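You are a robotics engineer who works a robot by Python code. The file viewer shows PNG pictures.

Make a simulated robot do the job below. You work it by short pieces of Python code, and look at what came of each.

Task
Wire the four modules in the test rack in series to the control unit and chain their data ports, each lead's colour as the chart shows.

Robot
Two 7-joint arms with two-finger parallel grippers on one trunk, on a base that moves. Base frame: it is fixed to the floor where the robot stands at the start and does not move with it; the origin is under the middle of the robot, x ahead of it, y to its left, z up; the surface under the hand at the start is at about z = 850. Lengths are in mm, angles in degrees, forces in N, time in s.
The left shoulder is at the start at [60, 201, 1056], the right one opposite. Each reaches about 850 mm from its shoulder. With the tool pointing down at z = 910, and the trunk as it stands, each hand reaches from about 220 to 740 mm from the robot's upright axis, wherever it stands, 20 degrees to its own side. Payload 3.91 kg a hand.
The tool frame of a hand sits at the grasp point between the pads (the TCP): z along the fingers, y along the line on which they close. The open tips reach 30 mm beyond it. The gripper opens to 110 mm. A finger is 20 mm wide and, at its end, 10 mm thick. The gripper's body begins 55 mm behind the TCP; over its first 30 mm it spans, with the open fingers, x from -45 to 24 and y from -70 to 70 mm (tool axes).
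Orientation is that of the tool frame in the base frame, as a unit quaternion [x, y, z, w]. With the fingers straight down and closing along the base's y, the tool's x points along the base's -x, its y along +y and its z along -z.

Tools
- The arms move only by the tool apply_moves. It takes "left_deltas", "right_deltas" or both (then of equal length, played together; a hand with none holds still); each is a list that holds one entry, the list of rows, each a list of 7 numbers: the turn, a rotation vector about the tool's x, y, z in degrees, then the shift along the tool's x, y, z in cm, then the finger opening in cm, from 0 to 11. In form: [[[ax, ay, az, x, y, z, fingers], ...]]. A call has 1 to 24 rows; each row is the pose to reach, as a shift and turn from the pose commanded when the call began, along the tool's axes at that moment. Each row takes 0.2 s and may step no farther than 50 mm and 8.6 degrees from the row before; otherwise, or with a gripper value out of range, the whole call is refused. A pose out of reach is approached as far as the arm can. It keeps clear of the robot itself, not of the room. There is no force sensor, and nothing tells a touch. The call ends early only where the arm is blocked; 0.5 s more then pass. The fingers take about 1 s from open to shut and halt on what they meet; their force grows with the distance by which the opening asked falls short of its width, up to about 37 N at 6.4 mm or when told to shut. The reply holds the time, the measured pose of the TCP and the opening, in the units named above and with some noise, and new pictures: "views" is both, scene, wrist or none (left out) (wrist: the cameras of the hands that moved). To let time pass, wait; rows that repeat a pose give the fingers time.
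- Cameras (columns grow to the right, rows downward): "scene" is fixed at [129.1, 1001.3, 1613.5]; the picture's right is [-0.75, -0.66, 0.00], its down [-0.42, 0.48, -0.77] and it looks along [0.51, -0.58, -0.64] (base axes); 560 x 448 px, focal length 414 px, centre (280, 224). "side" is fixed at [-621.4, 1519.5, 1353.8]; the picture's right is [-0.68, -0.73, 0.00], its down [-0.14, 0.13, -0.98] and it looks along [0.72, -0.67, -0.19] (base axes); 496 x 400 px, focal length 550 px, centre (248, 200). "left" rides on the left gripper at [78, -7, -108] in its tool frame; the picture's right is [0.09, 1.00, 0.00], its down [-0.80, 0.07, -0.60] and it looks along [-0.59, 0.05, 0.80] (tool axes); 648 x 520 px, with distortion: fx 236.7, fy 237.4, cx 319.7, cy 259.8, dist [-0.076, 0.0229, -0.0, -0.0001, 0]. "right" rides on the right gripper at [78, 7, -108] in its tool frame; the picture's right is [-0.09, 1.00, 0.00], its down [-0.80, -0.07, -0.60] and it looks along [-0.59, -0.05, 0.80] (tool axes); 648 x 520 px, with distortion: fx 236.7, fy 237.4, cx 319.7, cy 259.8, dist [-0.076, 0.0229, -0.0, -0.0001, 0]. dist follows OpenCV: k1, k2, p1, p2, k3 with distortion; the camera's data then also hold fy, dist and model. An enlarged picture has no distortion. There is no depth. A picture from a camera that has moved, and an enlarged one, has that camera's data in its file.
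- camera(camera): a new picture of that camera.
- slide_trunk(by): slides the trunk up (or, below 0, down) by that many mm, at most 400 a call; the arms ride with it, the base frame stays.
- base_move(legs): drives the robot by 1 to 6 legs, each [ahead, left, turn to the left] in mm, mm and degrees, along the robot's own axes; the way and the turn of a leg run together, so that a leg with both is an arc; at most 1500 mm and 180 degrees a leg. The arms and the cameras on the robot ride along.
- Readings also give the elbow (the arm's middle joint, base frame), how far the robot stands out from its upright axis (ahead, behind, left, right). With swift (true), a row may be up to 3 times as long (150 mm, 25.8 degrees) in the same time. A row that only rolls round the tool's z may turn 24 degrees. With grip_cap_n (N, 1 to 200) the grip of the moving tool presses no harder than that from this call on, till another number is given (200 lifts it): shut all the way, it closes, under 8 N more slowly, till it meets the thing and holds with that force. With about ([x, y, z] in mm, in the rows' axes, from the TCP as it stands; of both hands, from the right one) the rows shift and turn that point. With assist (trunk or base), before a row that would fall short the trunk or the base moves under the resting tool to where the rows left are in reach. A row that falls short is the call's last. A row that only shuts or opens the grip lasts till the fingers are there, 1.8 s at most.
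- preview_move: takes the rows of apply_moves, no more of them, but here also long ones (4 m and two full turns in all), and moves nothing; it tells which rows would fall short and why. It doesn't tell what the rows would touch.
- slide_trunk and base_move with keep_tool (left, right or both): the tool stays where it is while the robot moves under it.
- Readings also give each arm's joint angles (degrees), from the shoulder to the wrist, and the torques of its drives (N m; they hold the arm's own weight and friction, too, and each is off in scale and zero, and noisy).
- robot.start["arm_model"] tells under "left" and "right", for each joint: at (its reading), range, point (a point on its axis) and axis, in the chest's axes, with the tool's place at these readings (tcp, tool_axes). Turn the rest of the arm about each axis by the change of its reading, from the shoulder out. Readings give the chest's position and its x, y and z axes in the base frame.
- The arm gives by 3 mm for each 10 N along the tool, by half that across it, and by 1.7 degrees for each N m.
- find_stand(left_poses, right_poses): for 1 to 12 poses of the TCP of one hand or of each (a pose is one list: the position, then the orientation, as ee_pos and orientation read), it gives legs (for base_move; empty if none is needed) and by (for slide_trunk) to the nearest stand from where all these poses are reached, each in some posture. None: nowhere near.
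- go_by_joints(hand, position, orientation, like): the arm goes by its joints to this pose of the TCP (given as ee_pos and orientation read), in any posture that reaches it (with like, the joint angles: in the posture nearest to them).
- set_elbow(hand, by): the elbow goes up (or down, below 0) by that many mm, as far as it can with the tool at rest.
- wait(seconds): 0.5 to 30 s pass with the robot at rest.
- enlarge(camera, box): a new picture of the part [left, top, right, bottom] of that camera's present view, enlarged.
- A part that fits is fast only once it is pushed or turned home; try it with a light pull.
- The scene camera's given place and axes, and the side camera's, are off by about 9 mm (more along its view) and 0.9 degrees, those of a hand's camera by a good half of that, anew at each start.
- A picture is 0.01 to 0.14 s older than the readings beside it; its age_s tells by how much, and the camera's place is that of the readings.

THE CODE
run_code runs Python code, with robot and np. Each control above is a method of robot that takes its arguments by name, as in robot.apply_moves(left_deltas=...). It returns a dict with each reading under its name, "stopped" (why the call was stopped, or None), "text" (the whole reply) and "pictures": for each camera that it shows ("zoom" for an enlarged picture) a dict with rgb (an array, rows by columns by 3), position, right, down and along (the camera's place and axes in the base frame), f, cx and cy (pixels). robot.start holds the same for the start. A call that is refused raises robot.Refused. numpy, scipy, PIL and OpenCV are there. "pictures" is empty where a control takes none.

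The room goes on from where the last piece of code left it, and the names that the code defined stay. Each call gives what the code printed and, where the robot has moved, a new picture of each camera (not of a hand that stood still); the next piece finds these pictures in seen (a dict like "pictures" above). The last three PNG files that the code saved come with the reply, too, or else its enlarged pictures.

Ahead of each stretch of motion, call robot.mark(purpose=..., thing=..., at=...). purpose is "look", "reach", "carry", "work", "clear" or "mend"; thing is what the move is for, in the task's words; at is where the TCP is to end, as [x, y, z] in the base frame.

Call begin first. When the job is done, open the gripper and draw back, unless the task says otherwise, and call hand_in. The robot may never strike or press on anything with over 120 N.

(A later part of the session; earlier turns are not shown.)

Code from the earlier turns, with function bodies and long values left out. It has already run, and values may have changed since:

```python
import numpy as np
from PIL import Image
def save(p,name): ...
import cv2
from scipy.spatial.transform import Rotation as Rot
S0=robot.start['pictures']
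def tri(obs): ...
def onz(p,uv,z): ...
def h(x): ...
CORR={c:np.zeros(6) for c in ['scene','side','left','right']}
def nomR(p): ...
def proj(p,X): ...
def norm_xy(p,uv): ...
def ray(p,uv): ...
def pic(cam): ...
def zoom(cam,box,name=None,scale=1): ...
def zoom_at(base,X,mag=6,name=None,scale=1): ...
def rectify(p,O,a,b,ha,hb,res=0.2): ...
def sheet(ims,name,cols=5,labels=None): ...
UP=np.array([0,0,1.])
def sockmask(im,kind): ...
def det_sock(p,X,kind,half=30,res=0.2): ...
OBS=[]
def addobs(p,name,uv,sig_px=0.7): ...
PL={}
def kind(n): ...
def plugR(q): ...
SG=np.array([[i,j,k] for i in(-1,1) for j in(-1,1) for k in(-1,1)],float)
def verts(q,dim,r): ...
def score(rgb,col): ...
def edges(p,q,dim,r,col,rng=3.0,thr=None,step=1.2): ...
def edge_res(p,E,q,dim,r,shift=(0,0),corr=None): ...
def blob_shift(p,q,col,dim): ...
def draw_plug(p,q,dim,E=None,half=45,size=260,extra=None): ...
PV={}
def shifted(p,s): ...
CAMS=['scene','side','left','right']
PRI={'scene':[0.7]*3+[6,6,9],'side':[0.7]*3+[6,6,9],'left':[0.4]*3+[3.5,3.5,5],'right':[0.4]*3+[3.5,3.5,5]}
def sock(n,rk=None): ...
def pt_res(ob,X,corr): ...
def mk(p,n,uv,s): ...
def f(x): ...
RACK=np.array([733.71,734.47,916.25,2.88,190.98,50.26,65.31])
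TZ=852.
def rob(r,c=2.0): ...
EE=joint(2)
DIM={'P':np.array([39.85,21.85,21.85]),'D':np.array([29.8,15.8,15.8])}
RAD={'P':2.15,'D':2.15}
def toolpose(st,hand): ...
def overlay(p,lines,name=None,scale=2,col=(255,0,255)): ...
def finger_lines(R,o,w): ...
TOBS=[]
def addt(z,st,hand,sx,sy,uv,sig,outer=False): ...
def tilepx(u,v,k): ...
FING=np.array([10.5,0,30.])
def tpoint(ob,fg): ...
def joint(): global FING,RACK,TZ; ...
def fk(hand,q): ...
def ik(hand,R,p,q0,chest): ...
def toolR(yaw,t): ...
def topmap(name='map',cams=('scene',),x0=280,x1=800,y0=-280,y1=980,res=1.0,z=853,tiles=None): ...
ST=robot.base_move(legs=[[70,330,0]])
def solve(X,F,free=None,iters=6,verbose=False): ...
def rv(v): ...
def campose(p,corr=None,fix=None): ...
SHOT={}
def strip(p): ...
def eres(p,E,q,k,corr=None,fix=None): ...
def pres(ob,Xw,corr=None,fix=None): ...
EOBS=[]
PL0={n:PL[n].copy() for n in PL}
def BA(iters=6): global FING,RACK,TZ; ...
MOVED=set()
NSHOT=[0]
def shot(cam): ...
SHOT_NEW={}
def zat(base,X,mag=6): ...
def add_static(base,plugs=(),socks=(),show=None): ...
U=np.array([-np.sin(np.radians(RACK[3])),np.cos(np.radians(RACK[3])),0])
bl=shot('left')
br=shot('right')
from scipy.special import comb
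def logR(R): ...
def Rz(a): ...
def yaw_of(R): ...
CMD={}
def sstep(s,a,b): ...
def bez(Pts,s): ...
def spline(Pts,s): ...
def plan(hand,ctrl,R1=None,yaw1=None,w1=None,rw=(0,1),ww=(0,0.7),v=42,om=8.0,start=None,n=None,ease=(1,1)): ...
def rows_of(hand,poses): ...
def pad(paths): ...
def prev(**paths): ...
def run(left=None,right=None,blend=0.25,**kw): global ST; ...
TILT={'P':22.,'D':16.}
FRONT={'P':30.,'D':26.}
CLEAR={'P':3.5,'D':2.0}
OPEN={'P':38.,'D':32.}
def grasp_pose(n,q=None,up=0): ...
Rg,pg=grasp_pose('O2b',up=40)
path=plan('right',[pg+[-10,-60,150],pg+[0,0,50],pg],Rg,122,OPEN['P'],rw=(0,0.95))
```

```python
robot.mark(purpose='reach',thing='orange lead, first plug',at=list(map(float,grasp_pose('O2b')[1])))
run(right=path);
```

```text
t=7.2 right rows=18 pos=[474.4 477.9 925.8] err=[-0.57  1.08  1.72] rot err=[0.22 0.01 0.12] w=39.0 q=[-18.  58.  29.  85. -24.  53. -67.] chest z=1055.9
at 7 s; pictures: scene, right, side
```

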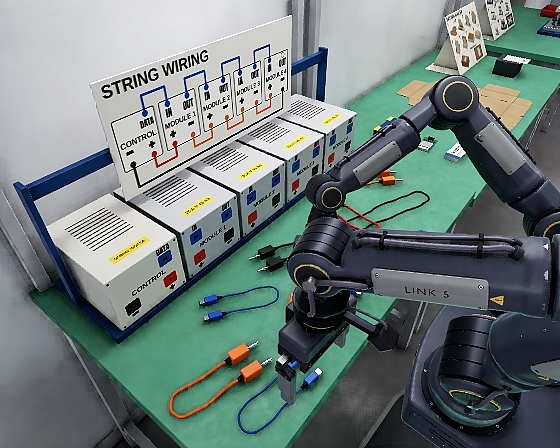

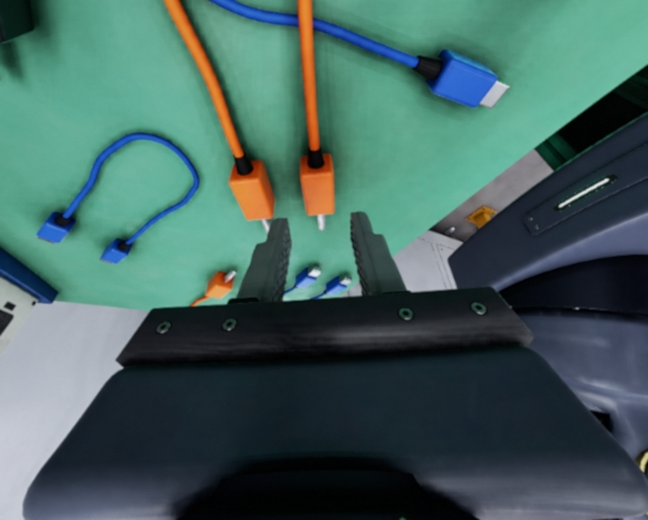

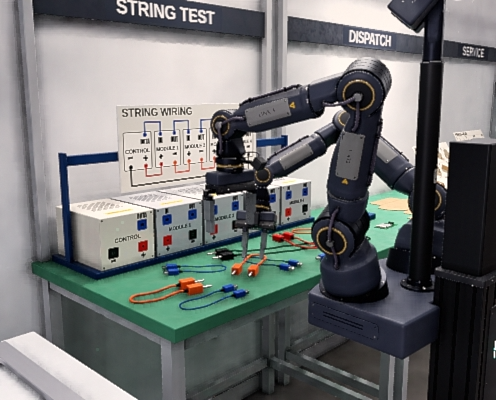

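```python
br=shot('right')
add_static(br,['O2a','O2b','B2b','B1a','B1b','O3a','B4b'],[],'a')
BA()
def vis_tool(hand,base):
    # tool pose from the localised hand camera
    R,o=toolpose(ST,hand); fx=SHOT[base['shot']]
    Rn,on=nomR(base),np.array(base['position']); Rc,oc=campose(base)
    R2=rv(fx[:3])@R; hc=R.T@(on+Rn@CORR[hand][3:]-o); return R2,oc-R2@hc
Rt,pt=vis_tool('right',br); print(pt,pt-CMD['right']['p'],logR(Rt@CMD['right']['R'].T))
R,o=toolpose(ST,'right'); print(R.T@(np.array(br['position'])-o), R.T@nomR(br))
z=zat(br,pt+Rt@[0,0,35],4); im1=overlay(z,finger_lines(Rt,pt,ST['right_width']),scale=1.3)
zs=zoom_at(S0['side'],pt+[0,0,-30],6); im2=overlay(zs,finger_lines(Rt,pt,ST['right_width']),scale=1.6); sheet([im1,im2],'b',2)
```

```text
right3 [-0.05 -0.04 -0.    2.2   1.51  0.94]
scene [-0.52 -0.21  0.22  9.17 -5.94 10.23] [0.03 0.05 0.04 0.86 0.7  0.62]
side [ 0.34  0.08  0.1  -3.51  0.7  11.14] [0.02 0.06 0.02 1.69 0.72 0.89]
left [-0.21 -0.71  0.47 -0.74 -1.49 11.92] [0.1  0.1  0.09 0.35 0.44 0.66]
right [-0.12  0.55  0.1  -0.26 -0.1   2.53] [0.08 0.08 0.08 0.28 0.4  0.6 ]
left0 [ 0.01  0.01 -0.01 -0.    0.16 -0.27]
right0 [-0.03  0.05 -0.02  0.14 -0.49 -0.21]
left1 [ 0.03  0.01 -0.03 -0.98  0.72  0.19]
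right2 [-0.05 -0.06 -0.   -0.54 -0.43 -0.33]
right3 [ 0.02 -0.05 -0.05  1.65  1.09  0.56]
[734.97 725.71 913.54   2.68 189.99  49.99  65.01] 848.8259958507455 [0.58] [ 9.87  0.91 29.89]
[476.19 479.06 926.35] [1.36 1.97 1.84] [ 0.19 -0.04  0.04]
[  77.97    7.77 -107.31] [[-0.09 -0.8  -0.59]
 [ 1.   -0.07 -0.05]
 [ 0.   -0.59  0.8 ]]
at 7 s; pictures: a.png, b.png
```

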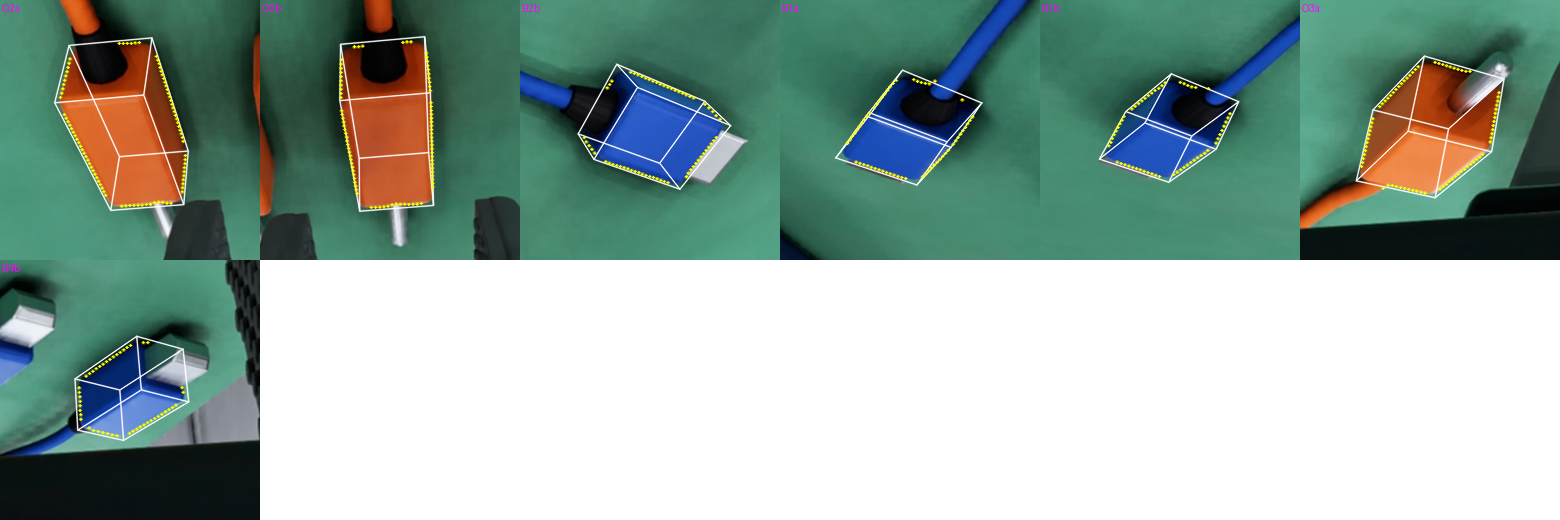

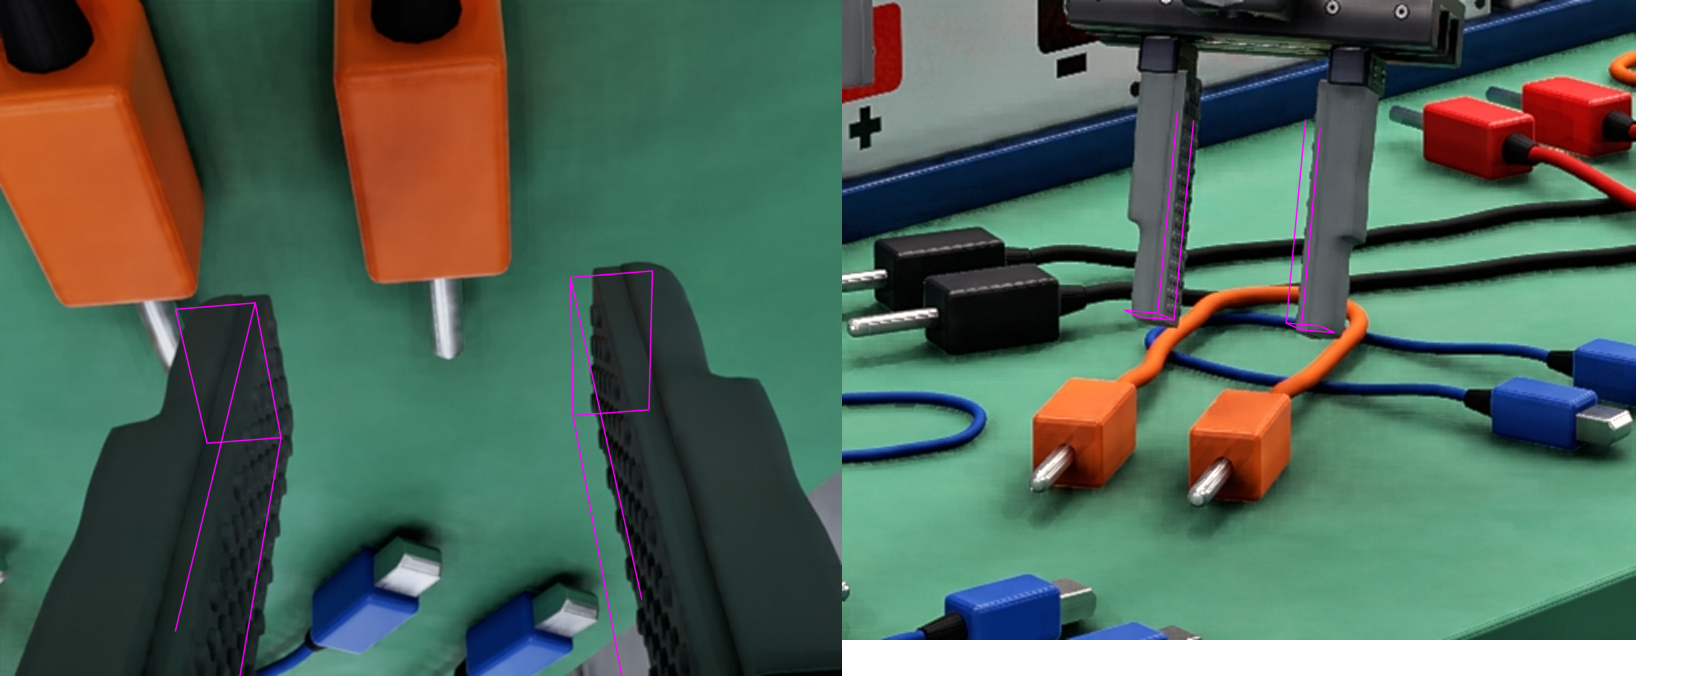

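```python
def he_nom(hand):
    s_=1 if hand=='right' else -1; a=np.radians(36.4); b=np.radians(5)*s_
    right=np.array([-np.sin(b),np.cos(b),0]); along=np.array([-np.sin(a)*np.cos(b),-np.sin(a)*np.sin(b),np.cos(a)])
    return np.column_stack([right,np.cross(along,right),along]),np.array([78.,6.8*s_,-108.])
def tool_from_pic(p):
    Rh,th=he_nom(p['cam']); R=nomR(p)@Rh.T; return R,np.array(p['position'])-R@th
def HE(hand):
    Rh,th=he_nom(hand); c=CORR[hand]; return Rh@rv(c[:3]),th+Rh@c[3:]
def vis_tool(hand,base):
    Rc,oc=campose(base); Rh,th=HE(hand); R=Rc@Rh.T; return R,oc-R@th
for hd in('left','right'):
    R,o=tool_from_pic(S0[hd]); R_,o_=toolpose(robot.start,hd); print(hd,o-o_,logR(R@R_.T))
for ob in TOBS:
    if ob['p']['cam'] in('left','right'): ob['R'],ob['o']=tool_from_pic(ob['p'])
def addf(z,w,sx,sy,uv,sig):
    p=strip(z); p.pop('shot',None); R,o=tool_from_pic(p); TOBS.append(dict(p=p,xy=norm_xy(z,uv),sig=sig/z['f'],R=R,o=o,w=w,sx=sx,sy=sy,outer=False))
addf(z,38.7,1,-1,(270/1.3,294/1.3),1.5); addf(z,38.7,1,1,(595/1.3,268/1.3),1.5)
BA()
Rt,pt=vis_tool('right',br); print(pt,pt-CMD['right']['p'],logR(Rt@CMD['right']['R'].T))
im1=overlay(z,finger_lines(Rt,pt,38.7+2*FING[1]),scale=1.3); im2=overlay(zs,finger_lines(Rt,pt,38.7+2*FING[1]),scale=1.6); sheet([im1,im2],'b',2)
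```

```text
left [-0.93 -0.42  1.45] [-0.06 -0.15  0.07]
right [ 0.59 -1.64  1.9 ] [ 0.05 -0.11  0.1 ]
scene [-0.51 -0.24  0.2   9.73 -6.32 10.16] [0.03 0.05 0.04 0.86 0.7  0.62]
side [ 0.35  0.05  0.1  -2.6   0.44 11.51] [0.02 0.06 0.02 1.68 0.72 0.89]
left [-0.2  -0.69  0.44 -1.13 -1.37 11.02] [0.1  0.1  0.09 0.35 0.44 0.61]
right [-0.15  0.53  0.06 -1.65  1.29  2.27] [0.08 0.08 0.07 0.24 0.38 0.59]
left0 [ 0.   -0.01 -0.04  0.33  0.22 -0.44]
right0 [ 0.02  0.09  0.01 -0.09  0.3  -0.65]
left1 [ 0.04  0.01 -0.02 -0.63  0.69 -0.03]
right2 [-0.   -0.01  0.02 -0.97  0.57 -0.73]
right3 [-0.05 -0.01  0.    0.92 -0.25 -0.12]
[735.01 725.51 914.04   2.72 190.01  50.    65.01] 849.30035158115 [0.58] [ 9.75  0.68 29.79]
[474.46 477.49 925.13] [-0.37  0.4   0.63] [0.2  0.03 0.01]
at 7 s; pictures: b.png
```

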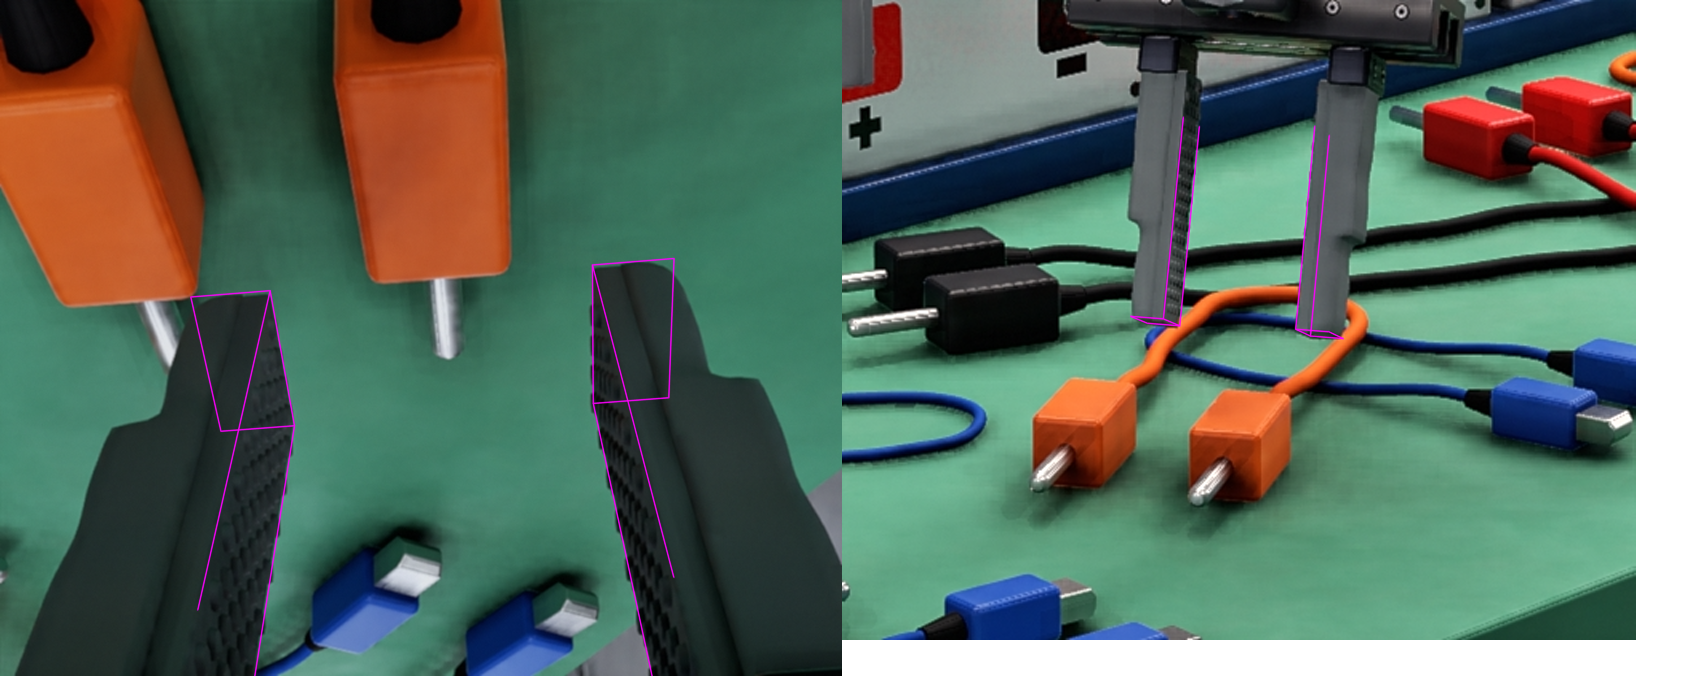

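```python
def sync(hand,base):
    Rt,pt=vis_tool(hand,base); c=CMD[hand]; print('sync',hand,pt-c['p'],logR(Rt@c['R'].T)); c['R']=Rt; c['p']=pt
def grip(path,w): return path+[dict(path[-1],w=w)]
sync('right',br)
Rg,pg=grasp_pose('O2b')
path=plan('right',[pg],Rg,v=14)
run(right=path+[path[-1]]+[dict(path[-1],w=0)],blend=0);
```

```text
sync right [-0.37  0.4   0.63] [0.2  0.03 0.01]
t=9.2 right rows=7 pos=[474.4 475.8 884.6] err=[-0.5  -0.49  0.17] rot err=[0.12 0.06 0.13] w=20.8 q=[-17.  62.  28.  86. -26.  48. -68.] chest z=1055.9
at 9 s; pictures: scene, right, side
```

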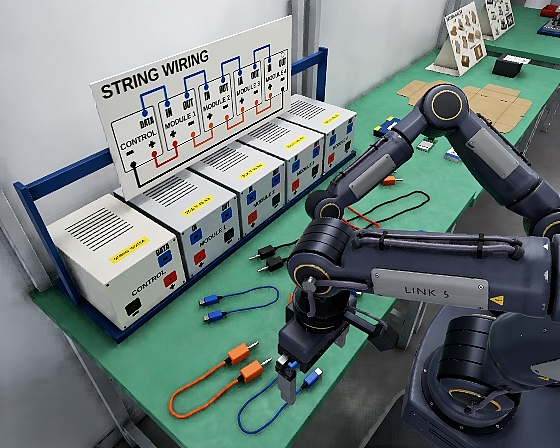

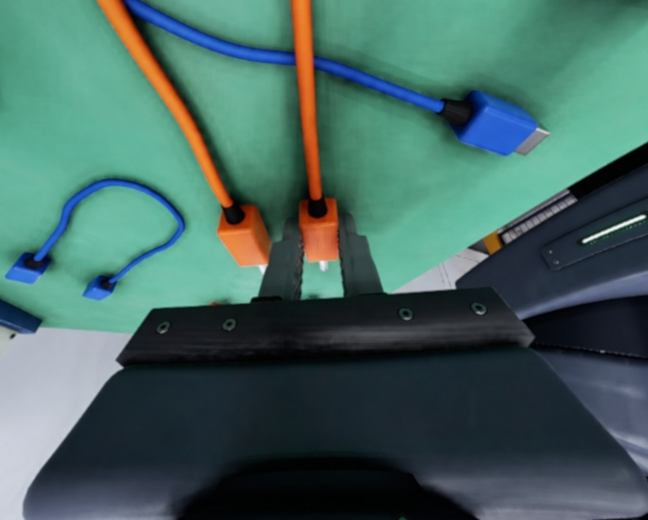

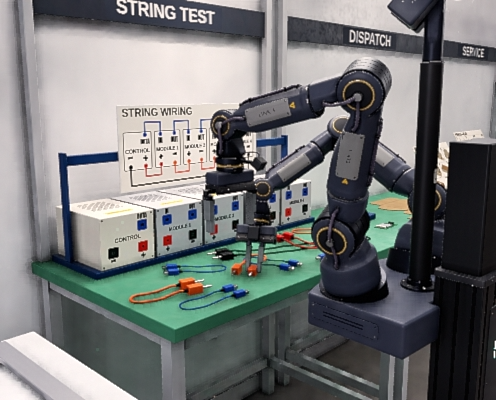

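```python
br=shot('right'); add_static(br,['O2a','B2b','B1a','B1b'],[]); sync('right',br)
Rt,pt=vis_tool('right',br)
PIN={'P':28.,'D':14.}
def plug_lines(q,k):
    R=plugR(q); V=verts(q,DIM[k],0); L=[[V[i],V[j]] for i in range(8) for j in range(i) if np.abs(SG[i]-SG[j]).sum()==2]
    f0=DIM[k][0]/2+0.08
    if k=='P':
        a=np.linspace(0,2*np.pi,17); L.append(q[:3]+np.column_stack([a*0+f0+PIN[k]-1.5,3*np.cos(a),3*np.sin(a)])@R.T); L.append(q[:3]+np.array([[f0,0,0],[f0+PIN[k],0,0]])@R.T)
    else:
        for xx in(f0,f0+PIN[k]-2): L.append(q[:3]+np.array([[xx,6,4],[xx,6,-4],[xx,-6,-4],[xx,-6,4],[xx,6,4]])@R.T)
    return L
z=zat(br,PL['O2b'][:3],5); im1=overlay(z,plug_lines(PL['O2b'],'P'),scale=1.4)
zs=zoom_at(S0['side'],PL['O2b'][:3],6); im2=overlay(zs,plug_lines(PL['O2b'],'P'),scale=1.8); sheet([im1,im2],'a',2)
ims=[]
for n in['O3b','B4a']:
    for cam in['scene','side']:
        zz=PV[cam,n]; im=overlay(zz,plug_lines(PL[n],kind(n)),scale=3); c=(proj(zz,PL[n][:3])*3).astype(int); ims.append(im[max(0,c[1]-250):c[1]+200,max(0,c[0]-200):c[0]+400])
sheet(ims,'b',2)
```

```text
right4 [-0.08  0.05  0.08  0.38 -1.17 -0.73]
sync right [-0.02 -0.36 -0.03] [0.15 0.19 0.06]
at 9 s; pictures: a.png, b.png
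```

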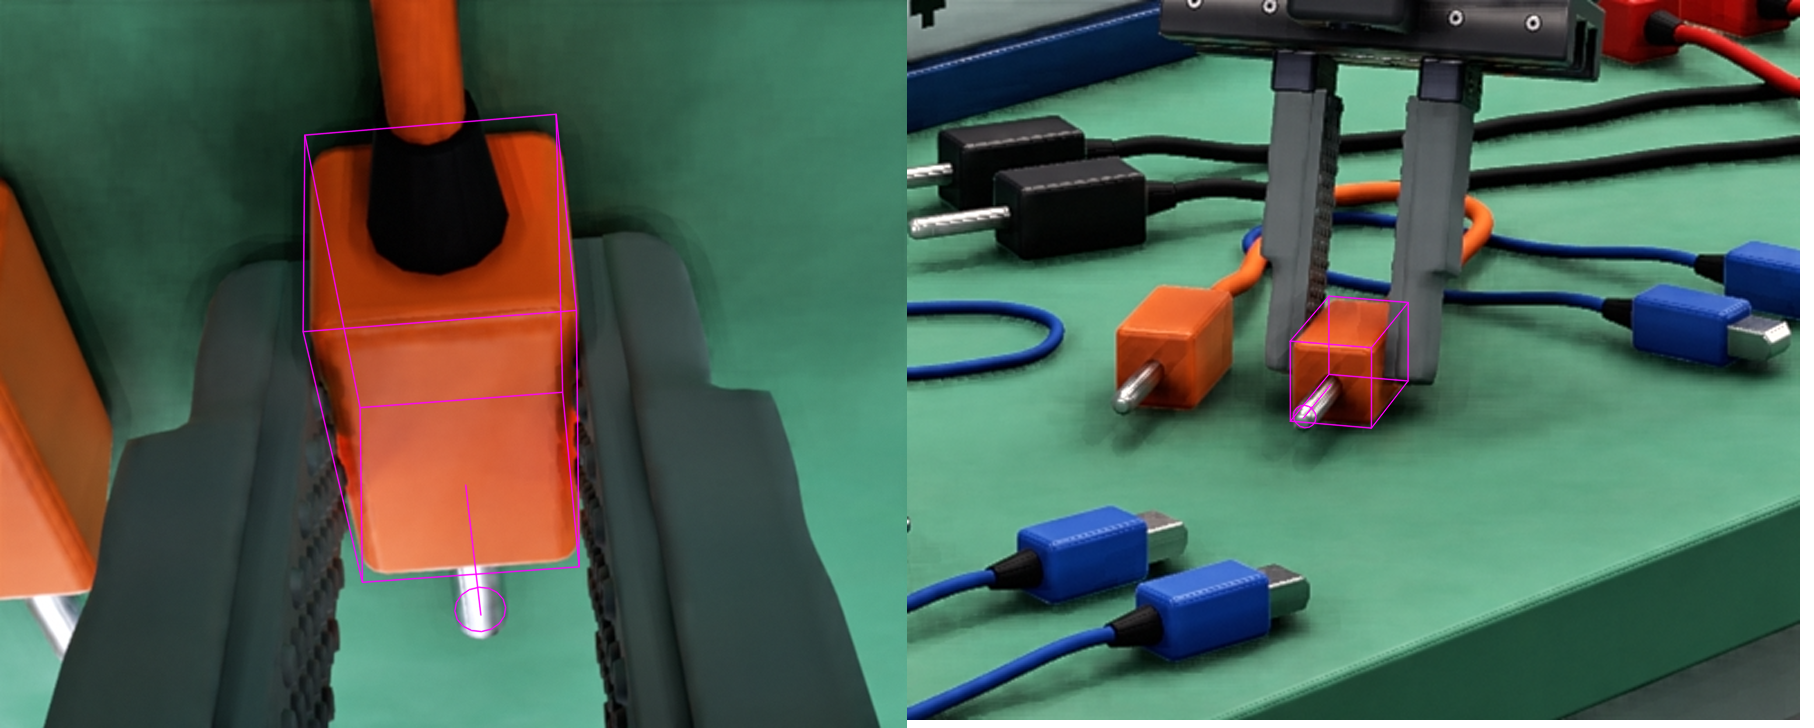

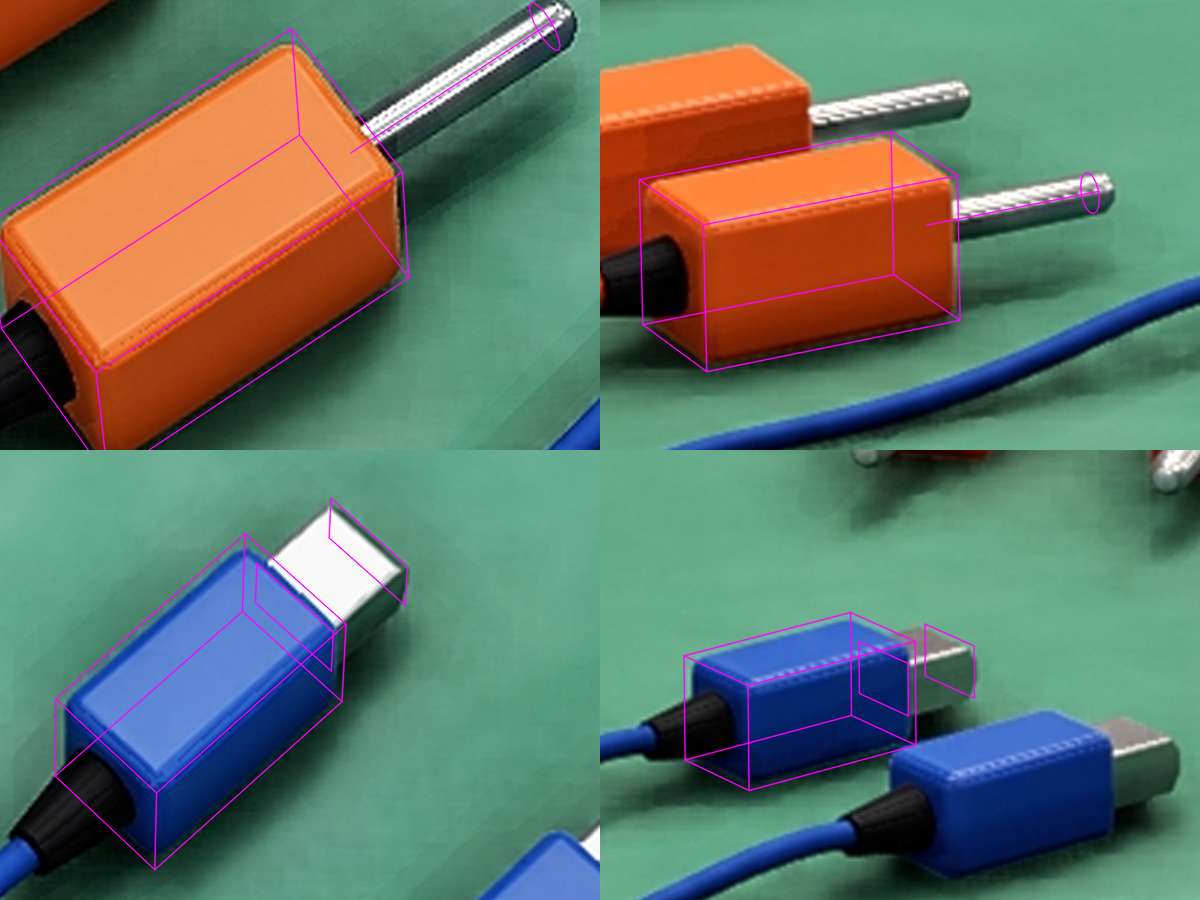

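```python
PIN={'P':30.,'D':13.}
GRIP={}
def set_grip(hand,n,q=None):
    q=PL[n] if q is None else q; c=CMD[hand]; GRIP[hand]=dict(n=n,R=c['R'].T@plugR(q),t=c['R'].T@(q[:3]-c['p'])); MOVED.add(n)
    print('grip',GRIP[hand]['t'],logR(toolR(0,TILT[kind(n)])@GRIP[hand]['R']))
def axes_rack():
    a=np.radians(RACK[3]); return np.array([np.cos(a),np.sin(a),0]),np.array([-np.sin(a),np.cos(a),0])
def insert_pose(hand,s,gap,dz=0.,dy=0.):
    # gap: from the plug body's front face to the socket's face
    g=GRIP[hand]; k=kind(g['n']); N,U=axes_rack(); R=Rz(RACK[3])@g['R'].T
    return R,sock(s)-N*(DIM[k][0]/2+gap)+UP*dz+U*dy-R@g['t']
set_grip('right','O2b')
Ri,pi_=insert_pose('right','2-',38)
c=CMD['right']['p']; N,U=axes_rack()
path=plan('right',[c+[0,0,60],(c+pi_)/2+[-10,0,50],pi_-N*50+[0,0,5],pi_],Ri,2.7,rw=(0.06,0.93))
r=prev(right=path)
if 'every row' in r['text']:
    robot.mark(purpose='carry',thing='orange lead to module 2 minus',at=list(map(float,insert_pose('right','2-',0)[1])))
    run(right=path)
```

```text
grip [-0.48 -0.25 26.24] [-0.08  0.23 -0.06]
{'right': 18} every row is in reach
t=13.2 right rows=18 pos=[687.5 292.9 938.8] err=[ 0.34 -0.06  0.65] rot err=[-0.56 -0.29  0.28] w=20.8 q=[-32.  53. -20.  77. -15.  37.  25.] chest z=1056.3
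at 13 s; pictures: scene, right, side
```

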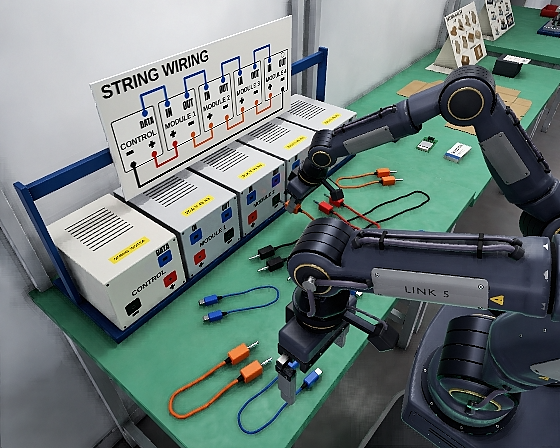

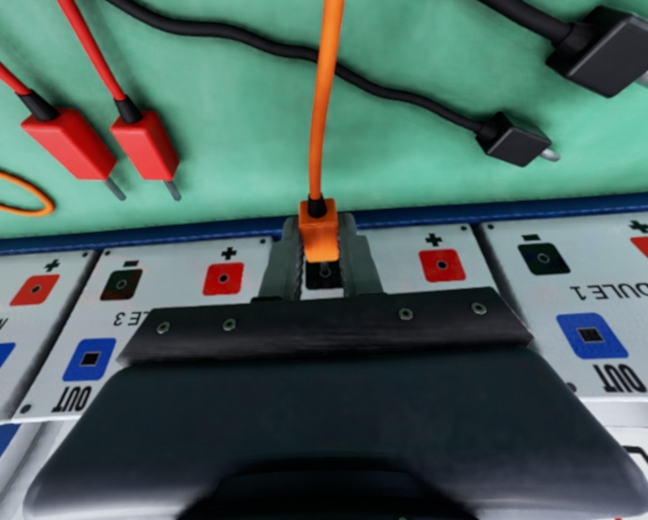

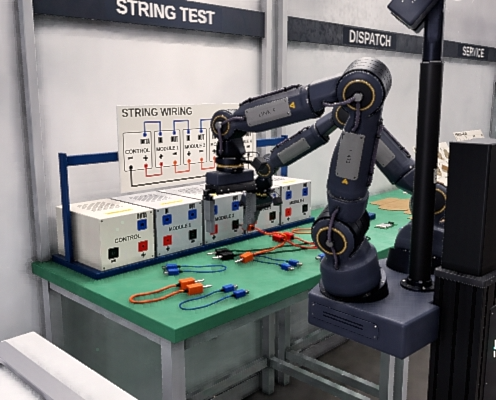

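```python
N,U=axes_rack()
br=shot('right'); add_static(br,['Ra','Rb'],['3+','2+','3-','3O','1-','1O','4+'],'a'); 
for ob in OBS[-7:]: print(ob['name'],pres(ob,sock(ob['name'])))
sync('right',br)
def held(hand):
    c=CMD[hand]; g=GRIP[hand]; return np.r_[c['p']+c['R']@g['t'],Rot.from_matrix(c['R']@g['R']).as_euler('ZYX',degrees=True)]
def sock_lines(s):
    N,U=axes_rack(); X=sock(s)
    if s[1] in '+-':
        a=np.linspace(0,2*np.pi,25); return [X+4.4*(np.cos(a)[:,None]*U+np.sin(a)[:,None]*UP)]
    return [np.array([X+U*a*7.2+UP*b*5.2 for a,b in[(1,1),(1,-1),(-1,-1),(-1,1),(1,1)]])]
def show_held(hand,base,s,name='b',q=None):
    q=held(hand) if q is None else q; k=kind(GRIP[hand]['n']); L=plug_lines(q,k)+sock_lines(s); X=q[:3]+plugR(q)[:,0]*15
    ims=[overlay(zat(base,X,5),L,scale=1.2)]
    for cam in('scene','side'):
        zz=zoom_at(S0[cam],X,6); im=overlay(zz,L,scale=3.2); c=(proj(zz,X)*3.2).astype(int); ims.append(im[max(0,c[1]-312):c[1]+312,max(0,c[0]-280):c[0]+280])
    W=sum(i.shape[1] for i in ims); S=Image.new('RGB',(W,624)); x=0
    for i in ims: S.paste(Image.fromarray(i),(x,0)); x+=i.shape[1]
    S.save(name+'.png')
def report(hand,s,q=None):
    q=held(hand) if q is None else q; k=kind(GRIP[hand]['n']); N,U=axes_rack(); ax=plugR(q)[:,0]; fr=q[:3]+ax*DIM[k][0]/2; tip=fr+ax*PIN[k]
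    print('tip (N,U,z)',np.array([N,U,UP])@(tip-sock(s)),'front',np.array([N,U,UP])@(fr-sock(s)),'ang',q[3:]-[RACK[3],0,0])
report('right','2-'); show_held('right',br,'2-')
```

```text
right5 [-0.02  0.13 -0.03 -0.92  1.11 -1.07]
3+ [ 0.09 -0.17]
2+ [ 0.39 -0.04]
3- [ 0.12 -0.22]
3O [-0.12 -0.23]
1- [0.03 0.13]
1O [-0.08 -0.26]
4+ [-0.2  -0.25]
sync right [-0.52 -0.72  1.01] [-0.29 -0.15  0.16]
tip (N,U,z) [-8.38 -0.65  1.4 ] front [-38.38  -0.77   1.29] ang [ 0.23 -0.21 -0.44]
at 13 s; pictures: a.png, b.png
```

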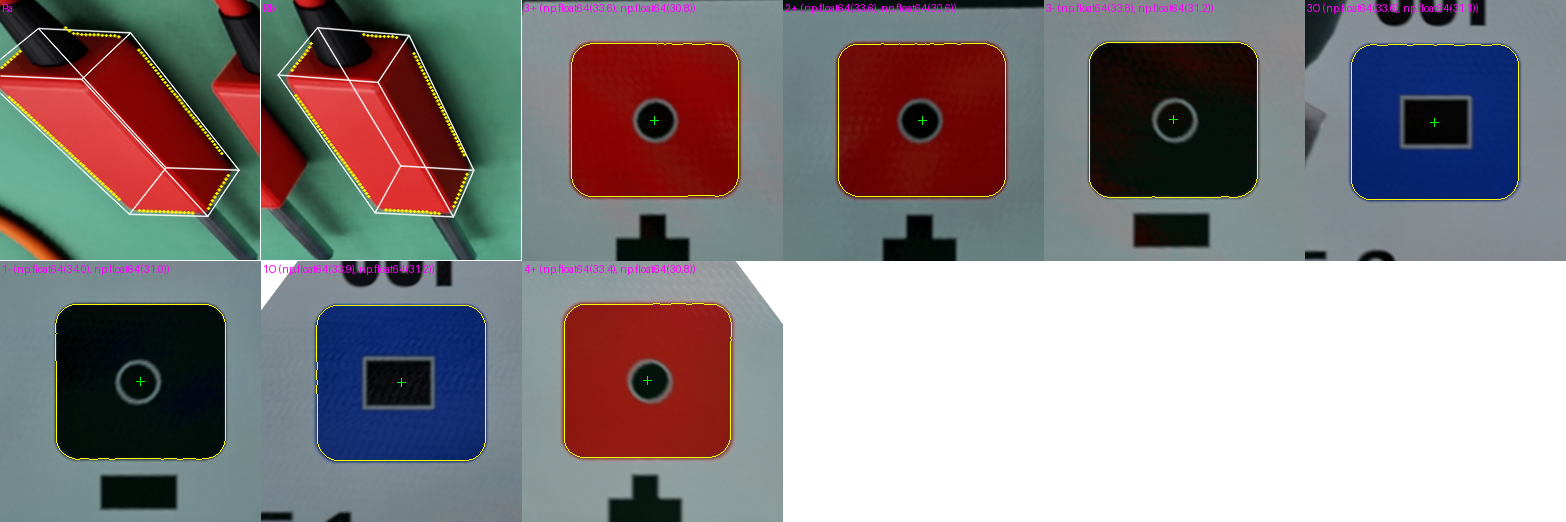

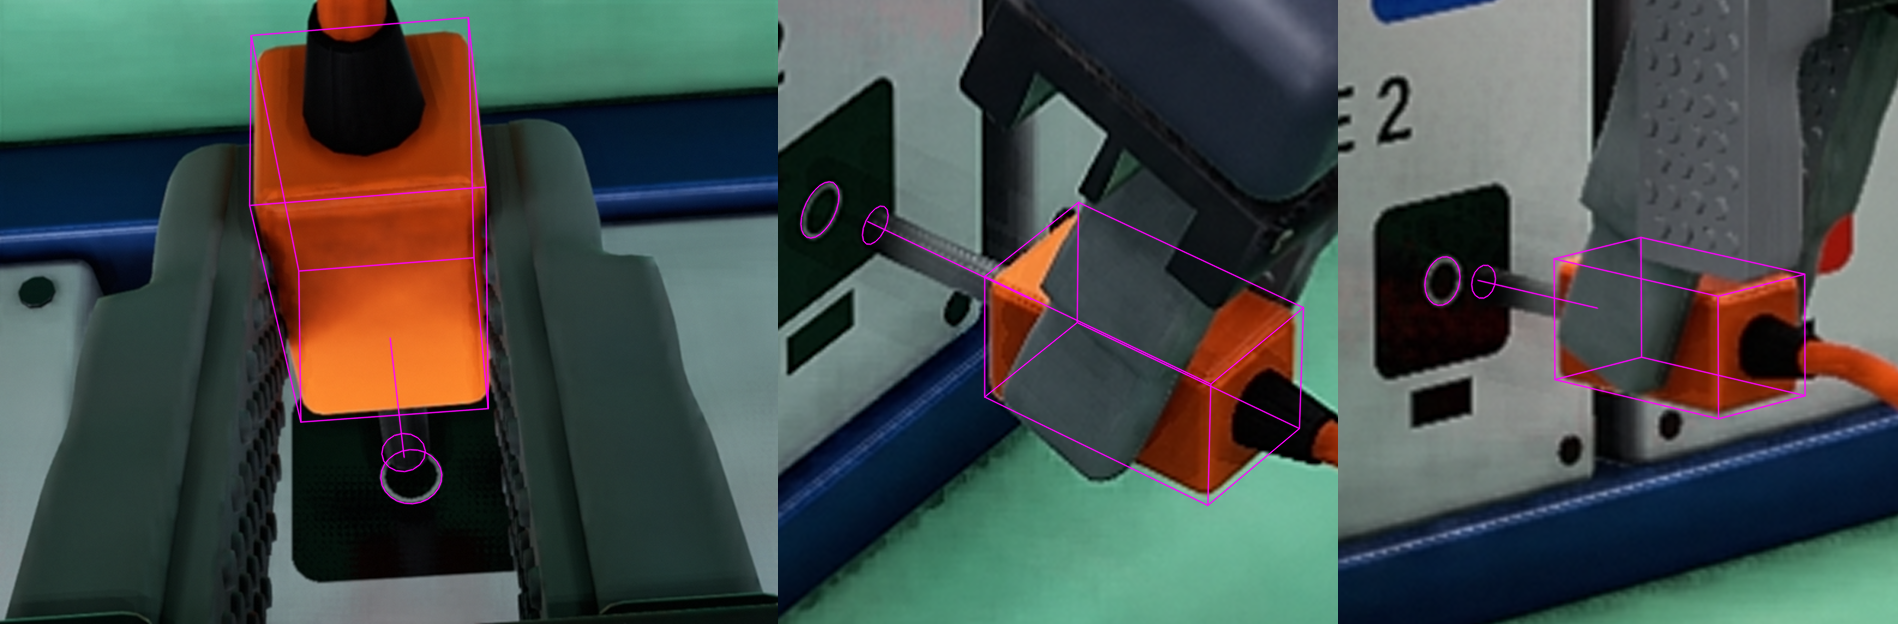

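```python
def insert(hand,s,over=2.5,dz=0,dy=0,**kw):
    k=kind(GRIP[hand]['n']); c=CMD[hand]; gaps=[PIN[k]+4,PIN[k]+1]+([25,18,11,5,1] if k=='P' else [10,5,1])+[-over,-over]
    q=held(hand); g0=(sock(s)-q[:3])@axes_rack()[0]-DIM[k][0]/2; gaps=[g for g in gaps if g<g0-0.5 or g==-over]
    path=[]
    for g in gaps:
        R,p=insert_pose(hand,s,g,dz,dy); path.append(dict(R=R,p=p,w=0,yaw=yaw_of(R)))
    robot.mark(purpose='work',thing='push the plug home in '+SNAME(s),at=list(map(float,path[-1]['p'])))
    return run(**{hand:path},blend=0,**kw)
def SNAME(s): return ('the control unit' if s[0]=='C' else 'module '+s[0])+"'s "+{'+':'plus','-':'minus','I':'IN','O':'OUT','D':'DATA'}[s[1]]+' socket'
def locate(hand,socks,show=None,plugs=()):
    b=shot(hand); n0=len(OBS); add_static(b,plugs,socks,show)
    print({ob['name']:tuple(np.round(pres(ob,sock(ob['name'])),1).tolist()) for ob in OBS[n0:]})
    return b
def actual_held(hand,base):
    R,p=vis_tool(hand,base); g=GRIP[hand]; print('tool vs cmd (N,U,z)',np.array([*axes_rack(),UP])@(p-CMD[hand]['p']),logR(R@CMD[hand]['R'].T))
    return np.r_[p+R@g['t'],Rot.from_matrix(R@g['R']).as_euler('ZYX',degrees=True)]
tq0=np.array(ST['right_joint torques'])
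insert('right','2-'); print(np.array(ST['right_joint torques'])-tq0)
br=locate('right',['3+','2+','3-','3O','1-','1O']); q=actual_held('right',br); report('right','2-',q); show_held('right',br,'2-',q=q)
```

```text
t=15.2 right rows=9 pos=[723.5 294.7 937.8] err=[-4.11 -0.18 -0.35] rot err=[-0.06  0.55 -0.55] w=20.8 q=[-28.  59. -18.  65. -13.  43.  23.] chest z=1054.4
[-0.18 -0.89  0.46 -4.23 -0.12 -2.28 -0.17]
right6 [ 0.01  0.12 -0.03 -1.44  0.69 -1.91]
{'3+': (-0.1, -0.1), '2+': (0.2, 0.0), '3-': (0.1, 0.0), '3O': (-0.1, -0.0), '1-': (-0.1, -0.1)}
tool vs cmd (N,U,z) [-5.23  0.14  0.72] [-0.12  0.58 -0.49]
tip (N,U,z) [27.01 -0.41  0.11] front [-2.98 -0.16  0.42] ang [-0.49  0.59 -0.09]
at 15 s; pictures: scene, right, side, b.png
```

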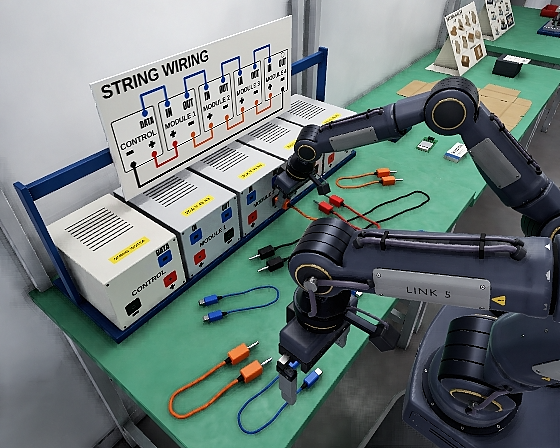

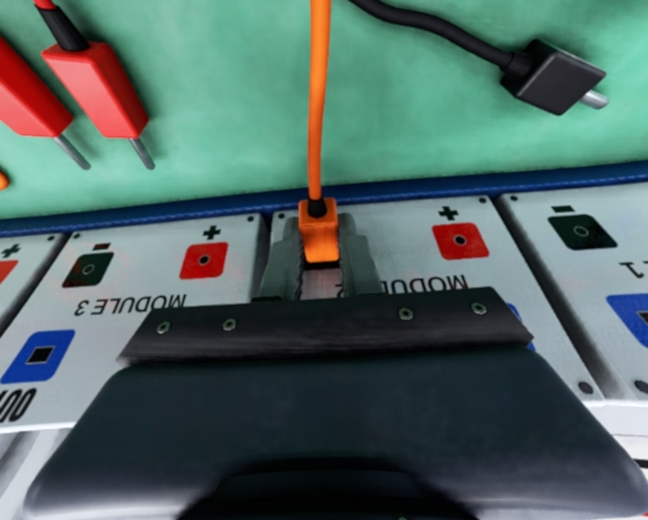

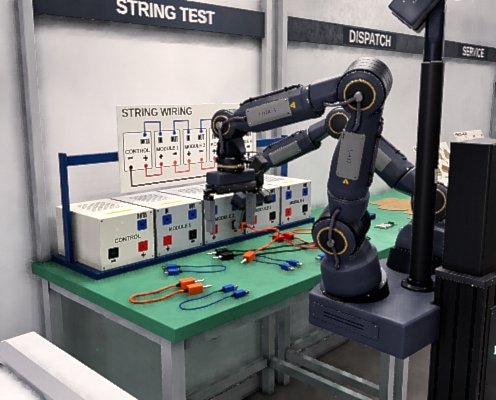

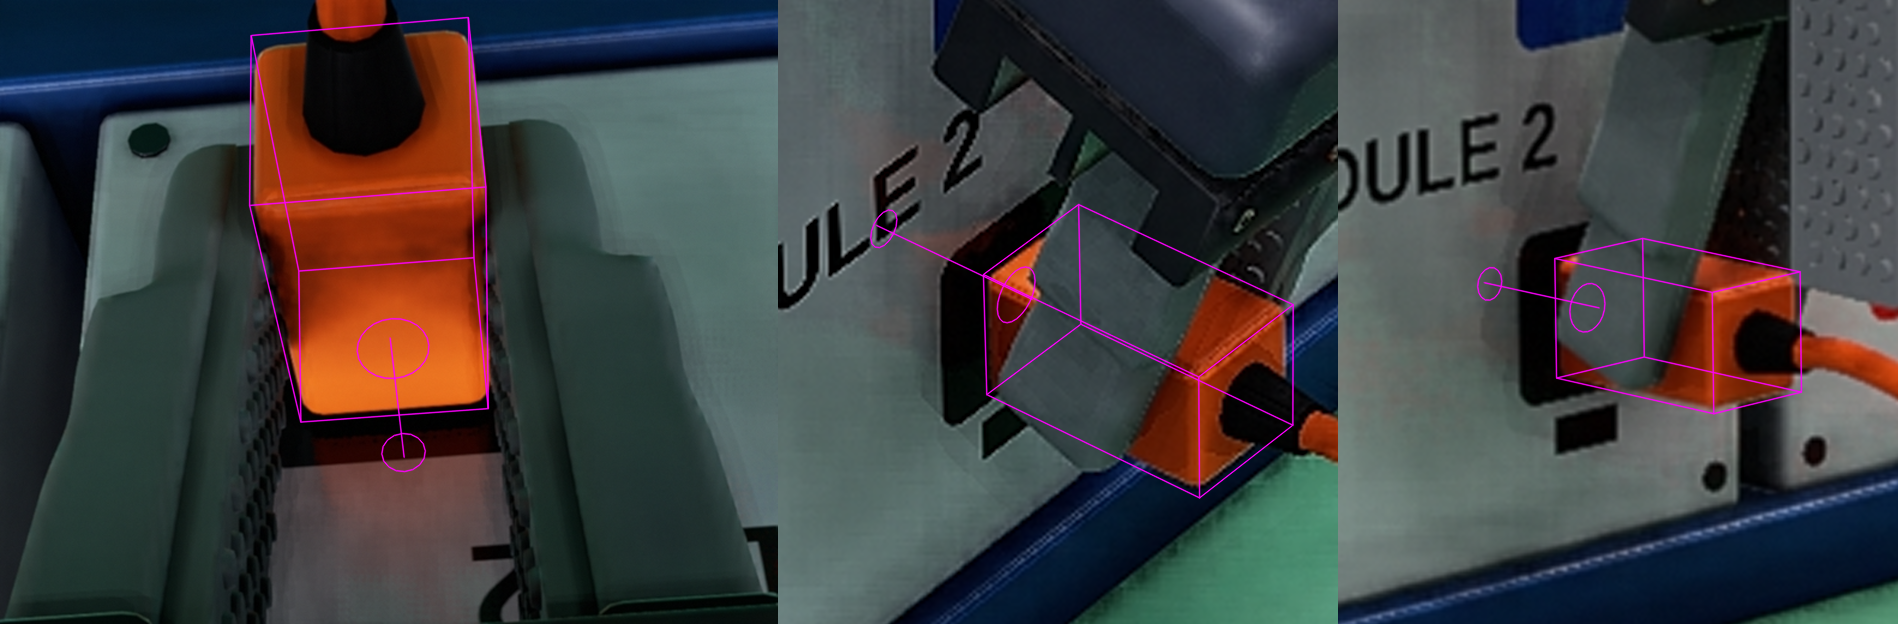

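```python
def push_to(hand,s,gaps,w=0):
    path=[]
    for g in gaps:
        R,p=insert_pose(hand,s,g); path.append(dict(R=R,p=p,w=w,yaw=yaw_of(R)))
    return path
run(right=push_to('right','2-',[-5,-7,-8.5,-8.5]),blend=0); print(np.array(ST['right_joint torques'])-tq0)
br=locate('right',['3+','2+','3-','3O','1-']); q=actual_held('right',br); report('right','2-',q); show_held('right',br,'2-',q=q)
```

```text
t=16.0 right rows=4 pos=[725.8 295.  939.2] err=[-7.81 -0.16  1.05] rot err=[-0.2   0.77 -0.46] w=20.8 q=[-28.  59. -18.  64. -13.  44.  22.] chest z=1057.0
[ 1.46 -1.49 -0.27 -7.22 -0.47 -3.63 -0.14]
right7 [-0.02 -0.06  0.    0.14  0.16 -1.29]
{'3+': (-0.0, -0.2), '2+': (-0.2, -0.2), '3-': (0.5, -0.1), '3O': (-0.3, 0.4), '1-': (0.0, 0.1)}
tool vs cmd (N,U,z) [-8.73  0.18  0.82] [-0.18  0.65 -0.45]
tip (N,U,z) [29.48 -0.35  0.14] front [-0.51 -0.12  0.48] ang [-0.45  0.65 -0.15]
at 16 s; pictures: scene, side, b.png
```

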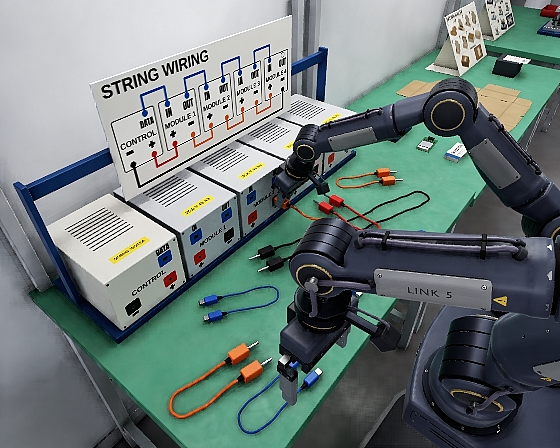

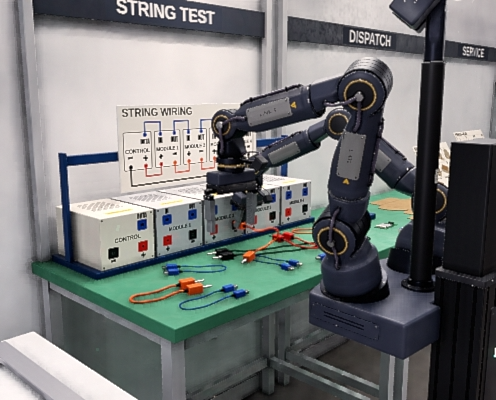

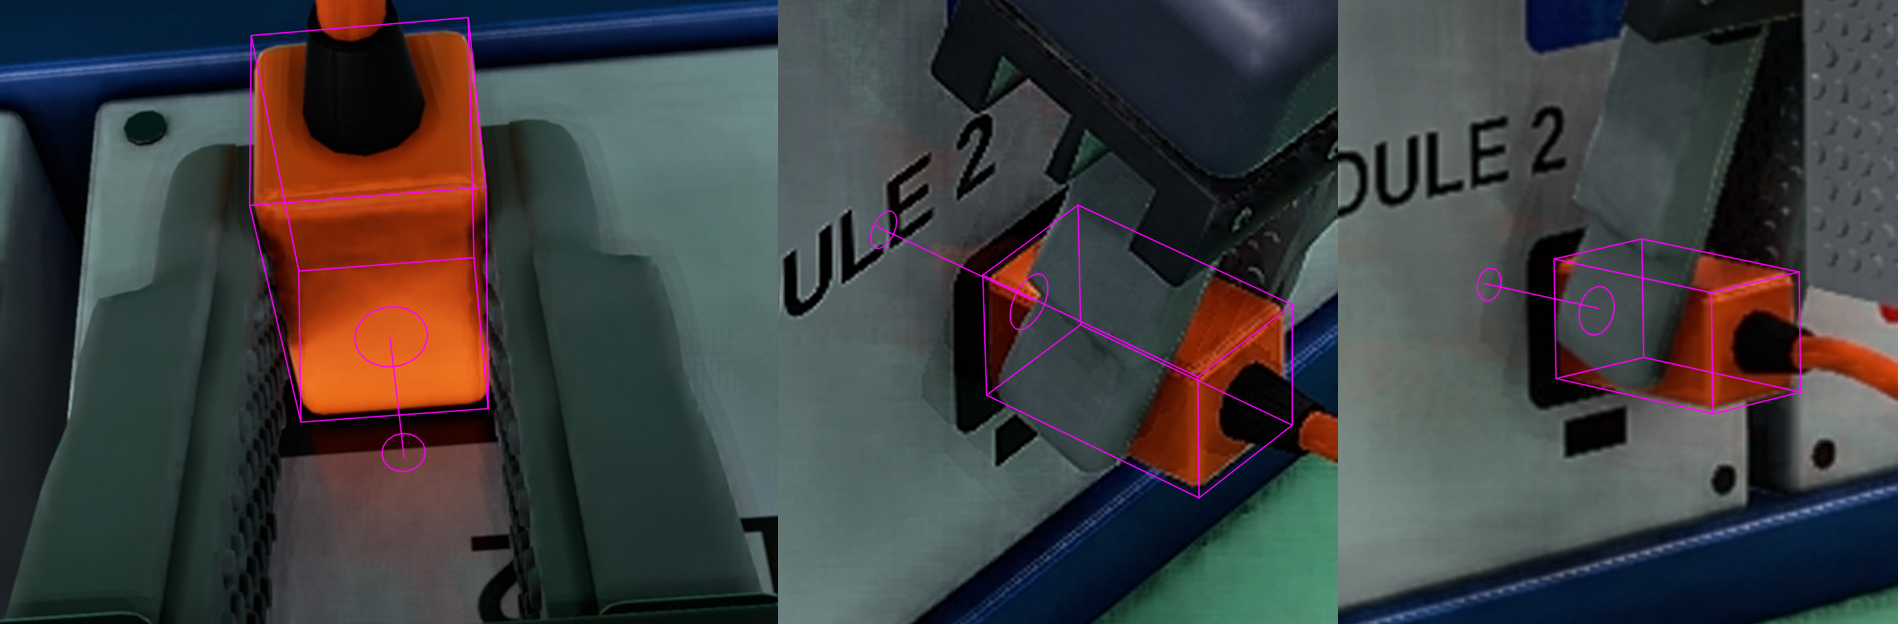

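```python
run(right=push_to('right','2-',[-11,-12.5]),blend=0); print(np.array(ST['right_joint torques'])-tq0)
br=locate('right',['3+','2+','3-','3O','1-']); q=actual_held('right',br); report('right','2-',q); show_held('right',br,'2-',q=q)
```

```text
t=16.7 right rows=2 pos=[726.  295.1 939.3] err=[-11.6   -0.25   1.15] rot err=[-0.26  1.24 -0.23] w=20.8 q=[-27.  60. -18.  63. -13.  45.  22.] chest z=1055.3
[  1.59  -3.    -0.65 -10.05  -0.82  -5.15  -0.08]
right8 [-0.02 -0.08 -0.08 -0.67  1.58 -1.25]
{'3+': (0.1, -0.3), '2+': (-0.1, -0.0), '3-': (0.6, -0.2), '3O': (-0.5, 0.5), '1-': (-0.1, 0.0)}
tool vs cmd (N,U,z) [-12.48   0.12   0.92] [-0.26  1.07 -0.33]
tip (N,U,z) [29.55 -0.32 -0.21] front [-0.44 -0.14  0.35] ang [-0.33  1.08 -0.21]
at 17 s; pictures: scene, side, b.png
```

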